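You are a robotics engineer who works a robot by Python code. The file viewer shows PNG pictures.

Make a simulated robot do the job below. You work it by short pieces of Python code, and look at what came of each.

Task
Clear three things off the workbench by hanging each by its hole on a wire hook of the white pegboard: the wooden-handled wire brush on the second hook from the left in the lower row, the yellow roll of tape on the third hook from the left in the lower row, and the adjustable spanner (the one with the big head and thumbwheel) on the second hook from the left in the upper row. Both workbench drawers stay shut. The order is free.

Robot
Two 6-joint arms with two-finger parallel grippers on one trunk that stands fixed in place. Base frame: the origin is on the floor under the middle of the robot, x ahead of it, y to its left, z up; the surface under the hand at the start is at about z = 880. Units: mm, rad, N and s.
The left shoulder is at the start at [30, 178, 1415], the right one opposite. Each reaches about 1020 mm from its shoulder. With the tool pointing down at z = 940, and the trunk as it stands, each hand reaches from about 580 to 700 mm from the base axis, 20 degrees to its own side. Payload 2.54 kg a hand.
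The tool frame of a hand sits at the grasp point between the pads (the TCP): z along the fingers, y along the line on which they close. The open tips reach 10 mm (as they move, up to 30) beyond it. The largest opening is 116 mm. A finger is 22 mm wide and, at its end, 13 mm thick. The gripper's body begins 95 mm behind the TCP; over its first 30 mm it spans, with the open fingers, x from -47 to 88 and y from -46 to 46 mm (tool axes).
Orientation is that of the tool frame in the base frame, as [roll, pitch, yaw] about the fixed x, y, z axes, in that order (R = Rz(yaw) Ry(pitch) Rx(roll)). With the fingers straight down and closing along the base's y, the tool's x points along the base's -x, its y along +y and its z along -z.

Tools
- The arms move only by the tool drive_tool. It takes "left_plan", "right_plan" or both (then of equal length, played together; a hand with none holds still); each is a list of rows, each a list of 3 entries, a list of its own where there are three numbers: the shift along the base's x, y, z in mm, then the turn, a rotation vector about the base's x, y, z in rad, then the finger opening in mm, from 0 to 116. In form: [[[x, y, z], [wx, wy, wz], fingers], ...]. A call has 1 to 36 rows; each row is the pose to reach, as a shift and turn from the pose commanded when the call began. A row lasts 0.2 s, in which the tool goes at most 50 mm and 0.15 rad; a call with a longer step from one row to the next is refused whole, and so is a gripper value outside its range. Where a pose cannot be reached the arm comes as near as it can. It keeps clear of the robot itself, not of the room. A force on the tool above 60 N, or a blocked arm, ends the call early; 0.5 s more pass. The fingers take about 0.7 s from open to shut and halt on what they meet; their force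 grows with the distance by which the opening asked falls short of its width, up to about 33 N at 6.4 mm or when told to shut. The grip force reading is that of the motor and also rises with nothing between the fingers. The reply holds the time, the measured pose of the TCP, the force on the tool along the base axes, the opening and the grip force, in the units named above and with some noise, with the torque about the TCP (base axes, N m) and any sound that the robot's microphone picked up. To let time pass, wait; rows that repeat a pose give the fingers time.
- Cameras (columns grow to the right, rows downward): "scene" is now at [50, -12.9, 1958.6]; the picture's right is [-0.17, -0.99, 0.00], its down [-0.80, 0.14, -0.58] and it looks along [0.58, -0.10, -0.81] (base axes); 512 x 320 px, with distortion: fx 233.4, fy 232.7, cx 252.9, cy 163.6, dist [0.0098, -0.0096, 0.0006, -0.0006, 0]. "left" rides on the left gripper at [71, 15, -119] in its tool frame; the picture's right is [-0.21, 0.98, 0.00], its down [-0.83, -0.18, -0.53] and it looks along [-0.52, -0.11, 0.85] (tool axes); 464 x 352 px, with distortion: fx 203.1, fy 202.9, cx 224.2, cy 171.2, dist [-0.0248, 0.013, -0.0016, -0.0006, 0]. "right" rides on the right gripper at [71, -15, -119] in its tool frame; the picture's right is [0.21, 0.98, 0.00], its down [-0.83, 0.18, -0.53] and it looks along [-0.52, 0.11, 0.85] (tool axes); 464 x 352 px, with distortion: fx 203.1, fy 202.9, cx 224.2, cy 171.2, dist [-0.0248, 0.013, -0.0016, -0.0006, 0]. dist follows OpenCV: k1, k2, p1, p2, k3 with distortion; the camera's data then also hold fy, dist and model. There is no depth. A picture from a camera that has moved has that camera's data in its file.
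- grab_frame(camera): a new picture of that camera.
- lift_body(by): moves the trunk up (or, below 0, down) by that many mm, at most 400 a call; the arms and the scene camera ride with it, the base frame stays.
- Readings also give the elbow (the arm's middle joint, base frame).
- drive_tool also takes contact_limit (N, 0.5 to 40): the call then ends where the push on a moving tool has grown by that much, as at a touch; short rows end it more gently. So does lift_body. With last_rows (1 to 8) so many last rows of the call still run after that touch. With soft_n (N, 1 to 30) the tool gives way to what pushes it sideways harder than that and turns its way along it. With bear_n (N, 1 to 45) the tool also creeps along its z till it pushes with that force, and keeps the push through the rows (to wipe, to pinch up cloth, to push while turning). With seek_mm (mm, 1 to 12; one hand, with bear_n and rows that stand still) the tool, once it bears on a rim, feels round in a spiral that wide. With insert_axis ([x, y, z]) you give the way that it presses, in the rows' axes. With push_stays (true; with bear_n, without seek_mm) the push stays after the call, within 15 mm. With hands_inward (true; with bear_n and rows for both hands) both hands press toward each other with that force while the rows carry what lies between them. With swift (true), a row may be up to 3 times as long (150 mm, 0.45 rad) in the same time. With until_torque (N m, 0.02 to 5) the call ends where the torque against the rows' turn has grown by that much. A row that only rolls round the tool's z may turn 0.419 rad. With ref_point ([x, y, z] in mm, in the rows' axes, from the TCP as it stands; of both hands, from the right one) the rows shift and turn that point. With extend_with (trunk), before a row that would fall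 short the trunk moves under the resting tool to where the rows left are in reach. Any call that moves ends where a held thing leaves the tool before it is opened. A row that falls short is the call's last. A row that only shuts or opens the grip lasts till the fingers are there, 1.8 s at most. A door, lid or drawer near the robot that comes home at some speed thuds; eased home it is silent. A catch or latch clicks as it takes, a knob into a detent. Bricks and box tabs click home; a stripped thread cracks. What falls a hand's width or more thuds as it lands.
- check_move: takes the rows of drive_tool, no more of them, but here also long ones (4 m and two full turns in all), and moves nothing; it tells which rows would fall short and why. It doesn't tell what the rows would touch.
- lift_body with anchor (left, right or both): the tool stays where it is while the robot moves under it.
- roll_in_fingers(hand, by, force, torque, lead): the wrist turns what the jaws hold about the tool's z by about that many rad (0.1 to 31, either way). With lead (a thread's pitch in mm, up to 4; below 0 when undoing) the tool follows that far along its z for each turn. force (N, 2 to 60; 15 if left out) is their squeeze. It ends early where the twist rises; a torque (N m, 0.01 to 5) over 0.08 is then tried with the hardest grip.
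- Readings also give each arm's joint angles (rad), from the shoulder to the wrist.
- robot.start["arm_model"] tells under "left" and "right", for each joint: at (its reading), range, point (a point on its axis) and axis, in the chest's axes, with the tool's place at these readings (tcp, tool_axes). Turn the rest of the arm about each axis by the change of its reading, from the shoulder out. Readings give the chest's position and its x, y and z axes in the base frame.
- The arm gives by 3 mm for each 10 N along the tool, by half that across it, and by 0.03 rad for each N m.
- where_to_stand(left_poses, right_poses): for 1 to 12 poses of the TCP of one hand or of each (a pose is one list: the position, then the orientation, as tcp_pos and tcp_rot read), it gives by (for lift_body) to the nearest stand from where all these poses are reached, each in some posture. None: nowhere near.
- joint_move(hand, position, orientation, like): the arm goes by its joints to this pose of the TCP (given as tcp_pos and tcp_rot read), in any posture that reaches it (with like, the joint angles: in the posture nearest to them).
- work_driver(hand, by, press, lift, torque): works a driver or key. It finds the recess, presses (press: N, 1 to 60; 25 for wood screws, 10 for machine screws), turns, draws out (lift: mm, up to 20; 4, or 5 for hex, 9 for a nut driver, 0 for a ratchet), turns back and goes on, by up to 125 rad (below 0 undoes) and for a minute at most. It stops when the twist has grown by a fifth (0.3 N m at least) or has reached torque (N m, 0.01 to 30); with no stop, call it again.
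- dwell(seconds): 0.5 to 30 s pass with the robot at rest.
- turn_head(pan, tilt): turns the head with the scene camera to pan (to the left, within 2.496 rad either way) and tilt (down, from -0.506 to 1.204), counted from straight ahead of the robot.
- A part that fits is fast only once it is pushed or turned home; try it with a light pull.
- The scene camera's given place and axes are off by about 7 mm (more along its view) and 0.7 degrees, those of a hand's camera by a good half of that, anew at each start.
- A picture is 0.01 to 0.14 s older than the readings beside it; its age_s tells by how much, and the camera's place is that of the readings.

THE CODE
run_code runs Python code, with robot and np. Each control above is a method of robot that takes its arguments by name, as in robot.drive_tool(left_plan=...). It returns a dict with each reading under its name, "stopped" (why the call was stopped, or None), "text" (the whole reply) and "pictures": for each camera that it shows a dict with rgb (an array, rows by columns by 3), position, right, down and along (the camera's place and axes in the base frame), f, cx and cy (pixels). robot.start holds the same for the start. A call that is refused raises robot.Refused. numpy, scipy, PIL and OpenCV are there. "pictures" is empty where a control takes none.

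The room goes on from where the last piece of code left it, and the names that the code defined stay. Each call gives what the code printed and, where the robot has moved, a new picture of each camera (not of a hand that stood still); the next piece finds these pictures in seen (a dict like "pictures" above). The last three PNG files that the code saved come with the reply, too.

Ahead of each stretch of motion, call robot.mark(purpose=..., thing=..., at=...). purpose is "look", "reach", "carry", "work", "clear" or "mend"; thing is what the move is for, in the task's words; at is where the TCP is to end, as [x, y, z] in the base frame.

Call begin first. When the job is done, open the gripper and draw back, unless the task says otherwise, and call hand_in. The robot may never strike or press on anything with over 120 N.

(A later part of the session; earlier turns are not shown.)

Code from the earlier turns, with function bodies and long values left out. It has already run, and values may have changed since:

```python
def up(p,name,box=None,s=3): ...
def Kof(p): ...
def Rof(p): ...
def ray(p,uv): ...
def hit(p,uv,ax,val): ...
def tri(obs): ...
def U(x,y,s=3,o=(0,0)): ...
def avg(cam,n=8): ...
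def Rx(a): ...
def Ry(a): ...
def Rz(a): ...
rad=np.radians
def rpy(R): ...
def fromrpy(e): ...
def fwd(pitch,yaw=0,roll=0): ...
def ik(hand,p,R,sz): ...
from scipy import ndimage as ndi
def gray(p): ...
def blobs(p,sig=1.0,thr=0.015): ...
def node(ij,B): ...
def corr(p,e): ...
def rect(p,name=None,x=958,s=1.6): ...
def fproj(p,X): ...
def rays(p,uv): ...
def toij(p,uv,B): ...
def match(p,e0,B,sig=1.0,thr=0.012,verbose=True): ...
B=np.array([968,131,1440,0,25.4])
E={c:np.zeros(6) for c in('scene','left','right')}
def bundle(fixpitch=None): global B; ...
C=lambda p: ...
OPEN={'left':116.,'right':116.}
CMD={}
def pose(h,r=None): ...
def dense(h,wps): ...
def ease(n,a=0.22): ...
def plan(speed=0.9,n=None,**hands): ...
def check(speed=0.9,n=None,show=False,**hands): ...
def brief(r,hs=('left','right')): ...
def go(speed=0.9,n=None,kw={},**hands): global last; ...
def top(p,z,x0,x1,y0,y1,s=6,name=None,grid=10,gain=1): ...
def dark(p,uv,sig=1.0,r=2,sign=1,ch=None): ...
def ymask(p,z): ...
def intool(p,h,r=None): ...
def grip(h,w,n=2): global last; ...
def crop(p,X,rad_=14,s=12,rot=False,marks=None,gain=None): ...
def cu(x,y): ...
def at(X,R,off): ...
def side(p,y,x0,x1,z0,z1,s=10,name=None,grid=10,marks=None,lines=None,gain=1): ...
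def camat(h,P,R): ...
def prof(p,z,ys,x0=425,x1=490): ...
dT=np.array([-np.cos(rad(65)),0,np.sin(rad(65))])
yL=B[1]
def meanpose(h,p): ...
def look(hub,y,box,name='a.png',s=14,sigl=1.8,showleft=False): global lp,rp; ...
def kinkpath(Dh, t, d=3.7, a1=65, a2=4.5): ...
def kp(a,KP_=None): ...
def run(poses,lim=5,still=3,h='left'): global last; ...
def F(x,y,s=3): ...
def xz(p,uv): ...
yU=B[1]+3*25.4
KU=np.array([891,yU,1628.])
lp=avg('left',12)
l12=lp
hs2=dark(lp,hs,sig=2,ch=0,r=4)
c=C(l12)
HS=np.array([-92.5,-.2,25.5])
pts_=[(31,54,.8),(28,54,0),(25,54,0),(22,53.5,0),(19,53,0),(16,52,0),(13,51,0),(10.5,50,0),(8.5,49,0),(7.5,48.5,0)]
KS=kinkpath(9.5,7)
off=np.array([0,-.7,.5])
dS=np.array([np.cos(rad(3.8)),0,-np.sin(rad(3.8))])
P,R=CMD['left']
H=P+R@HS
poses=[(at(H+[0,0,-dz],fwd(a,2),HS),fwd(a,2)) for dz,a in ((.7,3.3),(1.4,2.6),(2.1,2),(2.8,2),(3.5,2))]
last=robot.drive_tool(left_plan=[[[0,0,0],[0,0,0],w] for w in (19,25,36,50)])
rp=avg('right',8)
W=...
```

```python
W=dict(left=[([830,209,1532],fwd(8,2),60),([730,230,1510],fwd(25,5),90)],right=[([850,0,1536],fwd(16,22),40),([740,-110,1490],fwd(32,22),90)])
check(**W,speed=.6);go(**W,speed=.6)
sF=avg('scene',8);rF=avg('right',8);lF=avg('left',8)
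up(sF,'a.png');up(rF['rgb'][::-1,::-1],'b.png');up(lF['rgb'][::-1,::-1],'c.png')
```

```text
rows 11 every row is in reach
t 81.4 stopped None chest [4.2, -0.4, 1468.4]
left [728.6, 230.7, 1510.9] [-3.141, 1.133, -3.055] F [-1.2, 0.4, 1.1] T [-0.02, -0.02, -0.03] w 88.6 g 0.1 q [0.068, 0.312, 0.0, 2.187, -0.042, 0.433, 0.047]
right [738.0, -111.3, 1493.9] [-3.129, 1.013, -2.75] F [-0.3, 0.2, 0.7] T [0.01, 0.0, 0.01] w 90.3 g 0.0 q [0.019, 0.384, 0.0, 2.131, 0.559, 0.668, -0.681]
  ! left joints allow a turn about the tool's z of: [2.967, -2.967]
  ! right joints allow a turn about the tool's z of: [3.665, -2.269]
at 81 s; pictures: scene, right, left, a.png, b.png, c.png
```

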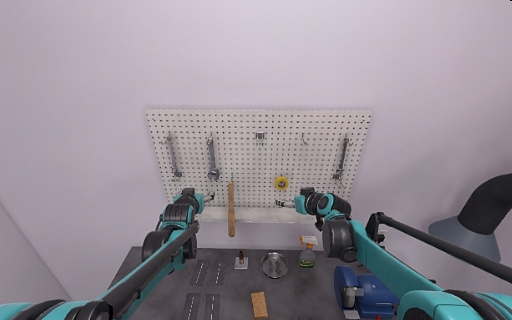

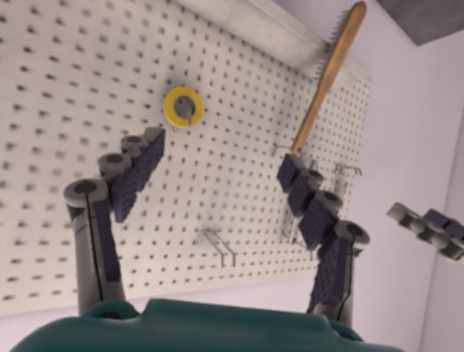

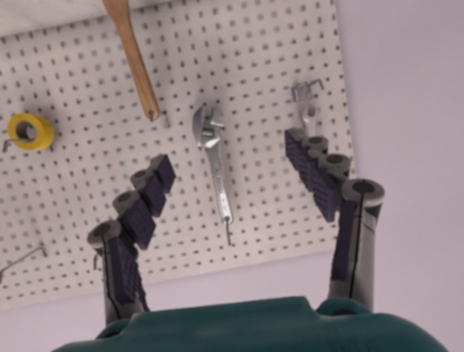

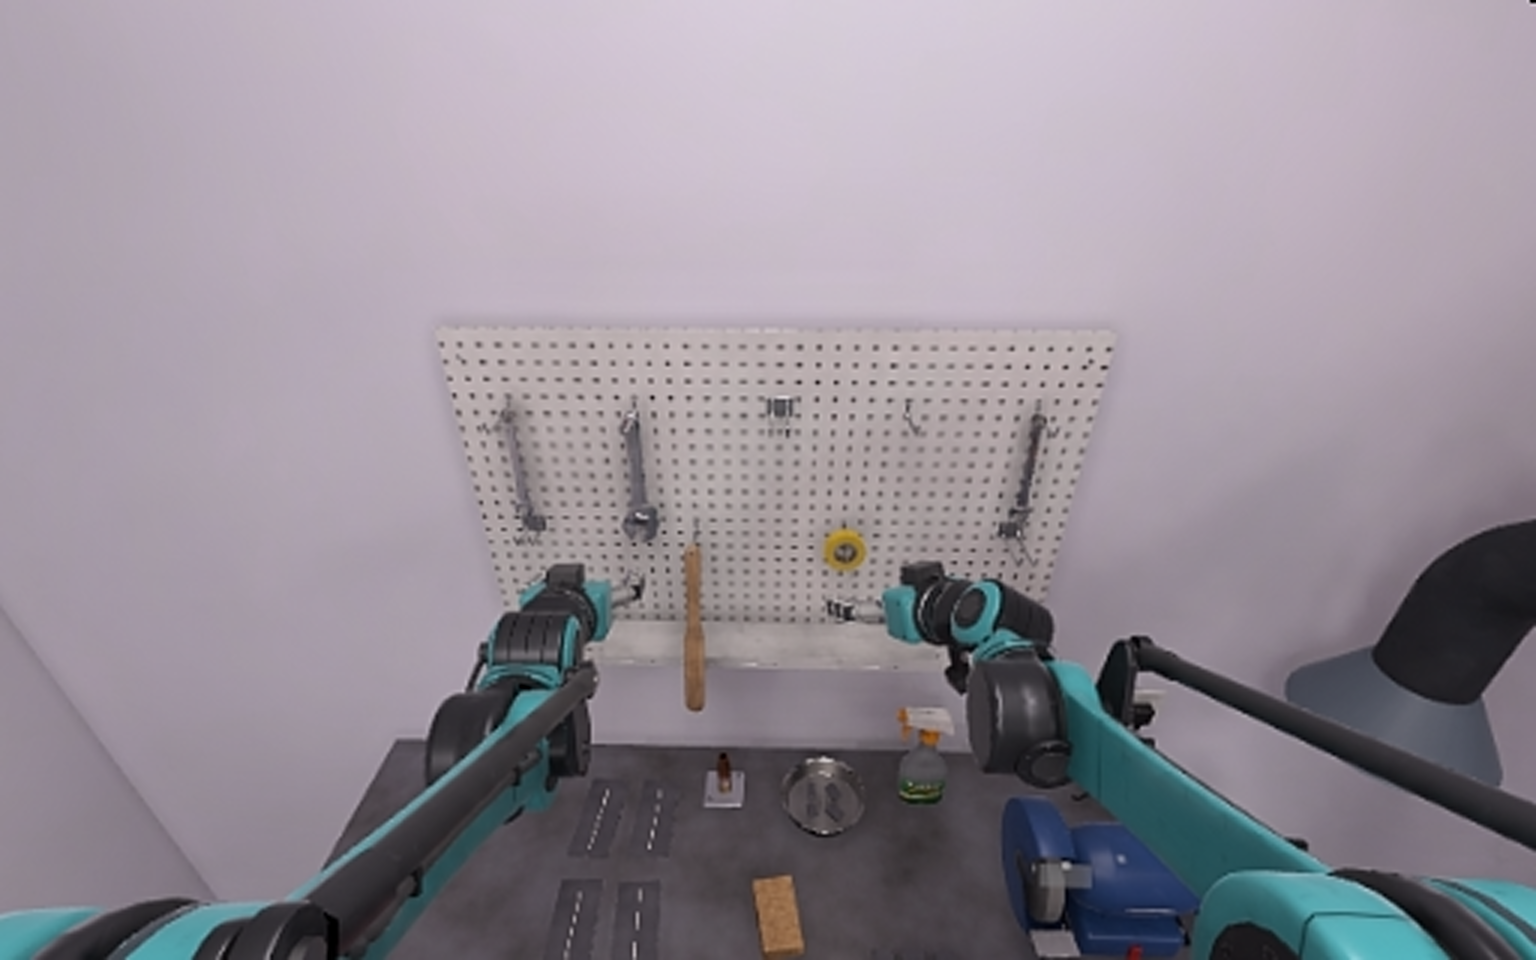

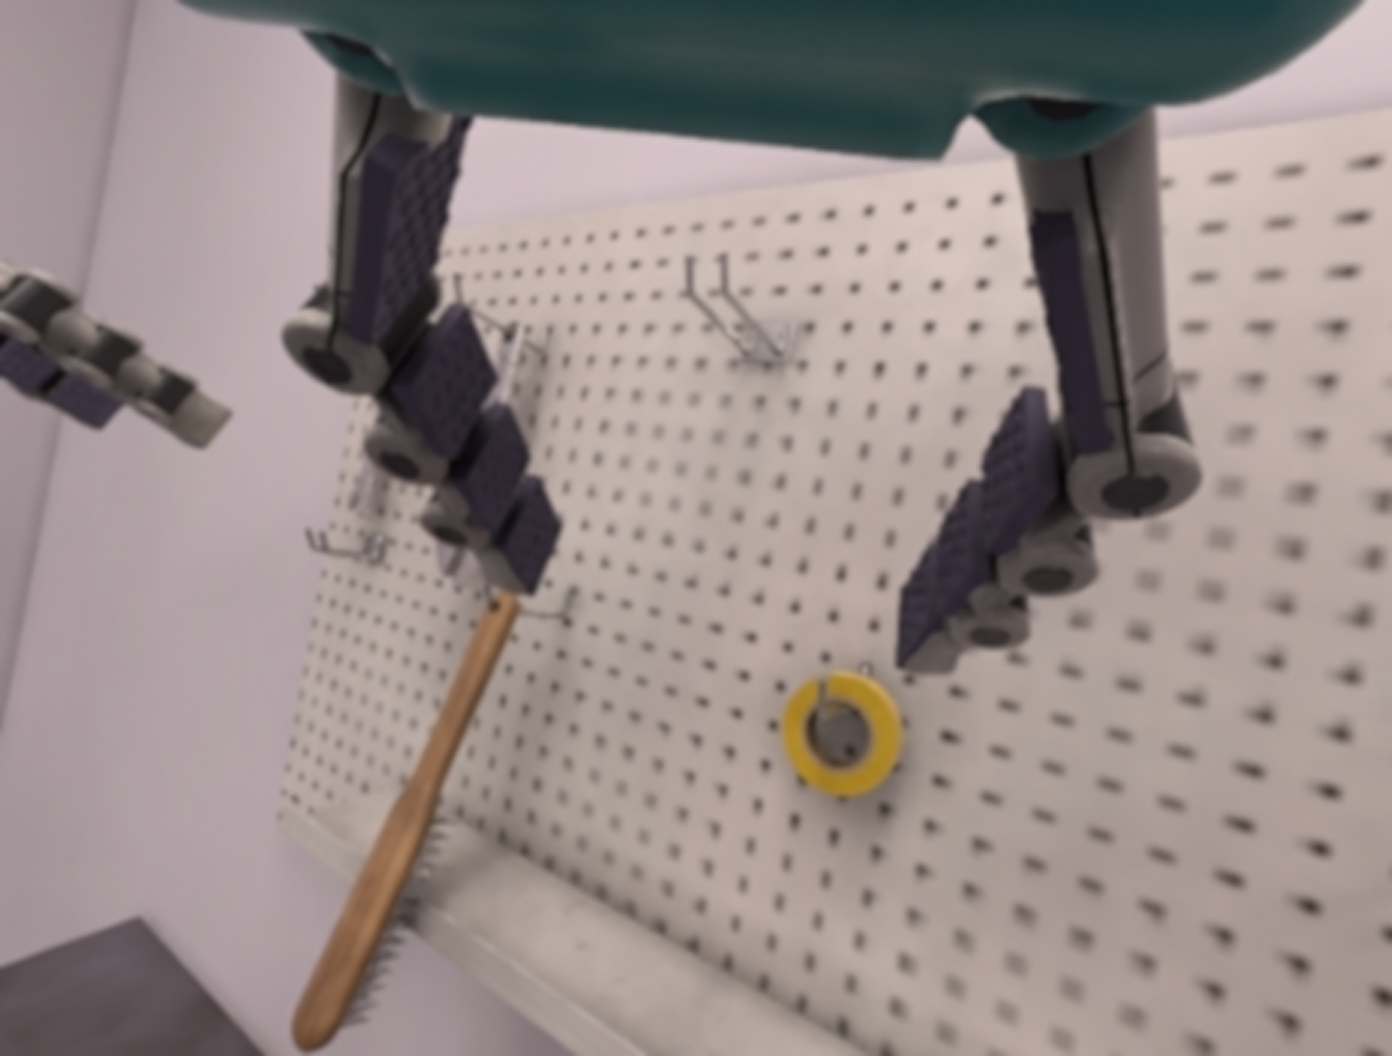

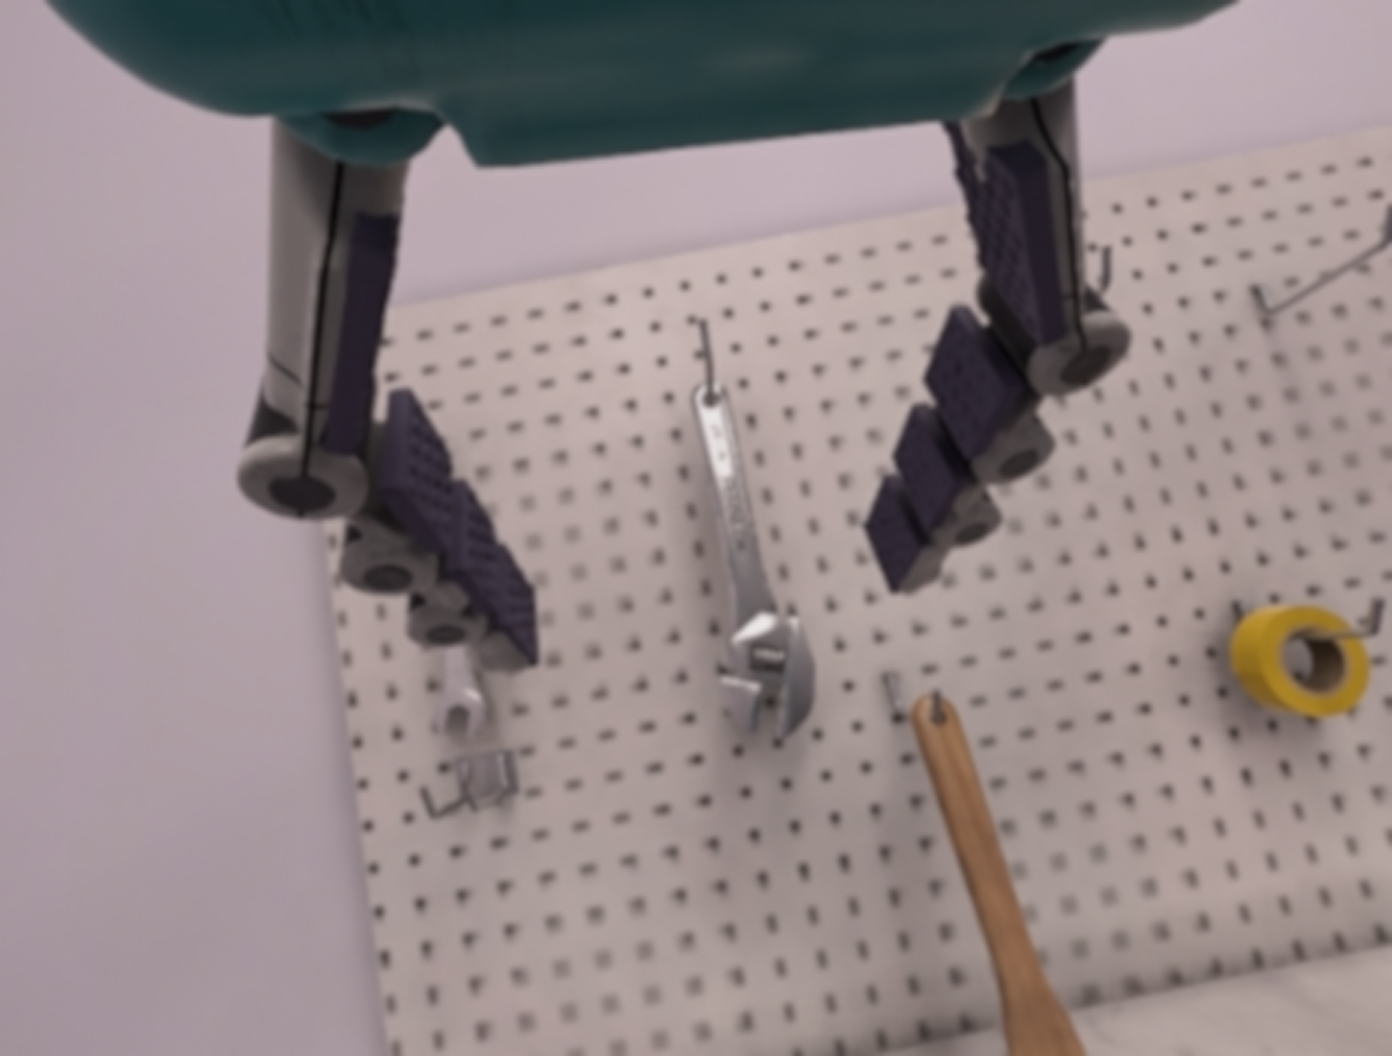

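```python
match(rF,E['right'],B,sig=1.6);match(lF,E['left'],B,sig=1.6)
side(C(rF),yL,780,990,1160,1470,s=3.3,name='a.png',grid=20,marks=[[884,yL,1244],[884,yL,1222],[900.5,yL,1423.7],[909,yL,1423.4]])
l2F=avg('left',8);d=np.abs(ndi.gaussian_filter(gray(l2F)-gray(lF),1));print('largest change',d.max(),'round spanner',d[100:240,185:240].max())
print(robot.grab_frame(camera='scene')['text'])
```

```text
n 383 off [-0.024  0.016] rms 0.32 e [-0.485  0.367  0.748] [-0.163 -0.089  0.217]
n 379 off [-0.075 -0.052] rms 0.31 e [-0.797  3.935 -0.127] [0.008 0.073 0.008]
largest change 6.585627538105468 round spanner 6.585627538105468
taken
at 81 s; pictures: a.png
```

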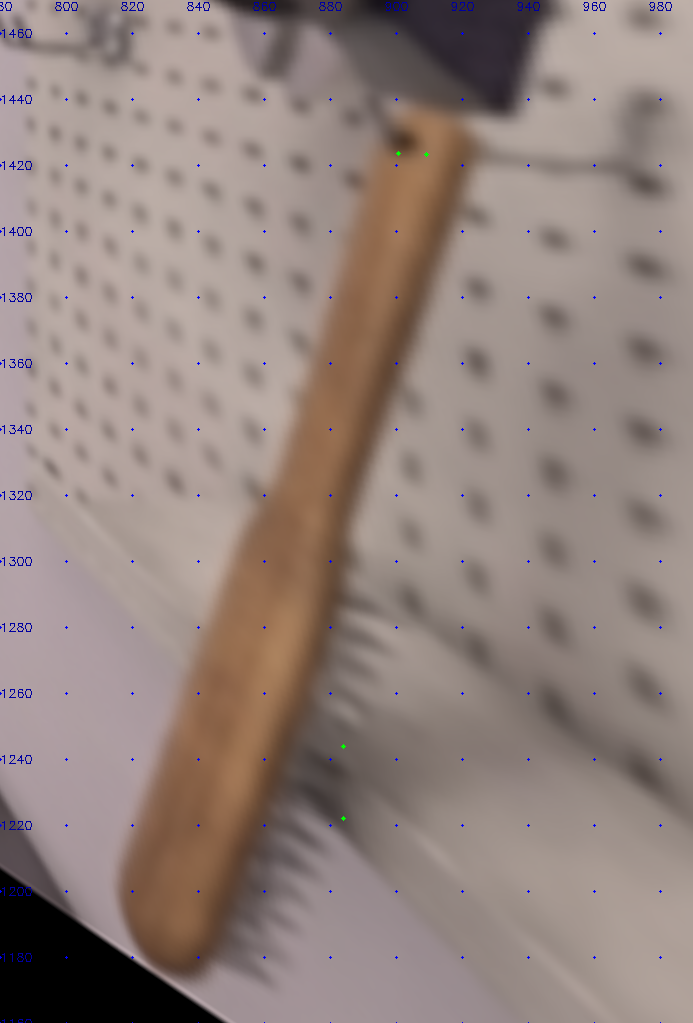

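```python
last=robot.dwell(seconds=3);brief(last)
l3F=avg('left',6);r3F=avg('right',6)
print(np.abs(ndi.gaussian_filter(gray(l3F)-gray(l2F),1)).max(),np.abs(ndi.gaussian_filter(gray(r3F)-gray(rF),1)).max())
up(l3F['rgb'][::-1,::-1],'a.png',s=2)
```

```text
t 84.4 stopped None chest [4.0, -0.4, 1468.4]
left [728.5, 230.7, 1511.0] [3.141, 1.133, -3.055] F [0.1, 0.3, -0.5] T [0.0, -0.01, -0.03] w 88.6 g 0.0 q [0.068, 0.312, 0.0, 2.187, -0.042, 0.433, 0.047]
right [737.8, -111.3, 1494.0] [-3.129, 1.013, -2.75] F [0.1, -0.4, 0.3] T [0.03, 0.02, -0.03] w 90.3 g 0.0 q [0.019, 0.384, 0.0, 2.131, 0.559, 0.668, -0.681]
27.194323730136354 16.247953063747914
at 84 s; pictures: scene, a.png
```

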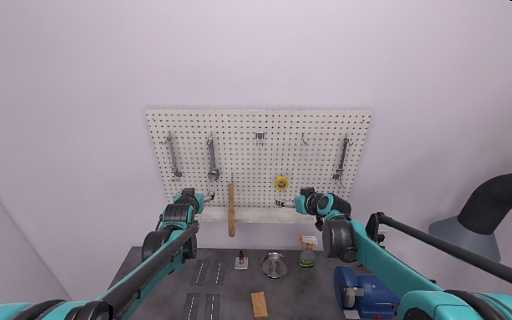

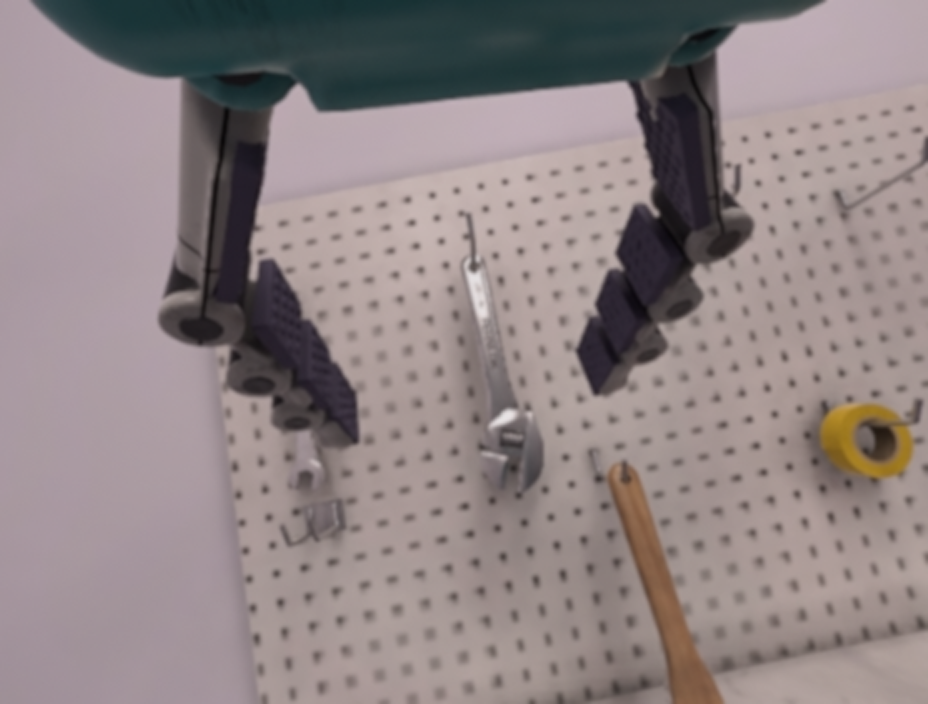

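Request:
hand_in()

```text
Handed in.
```

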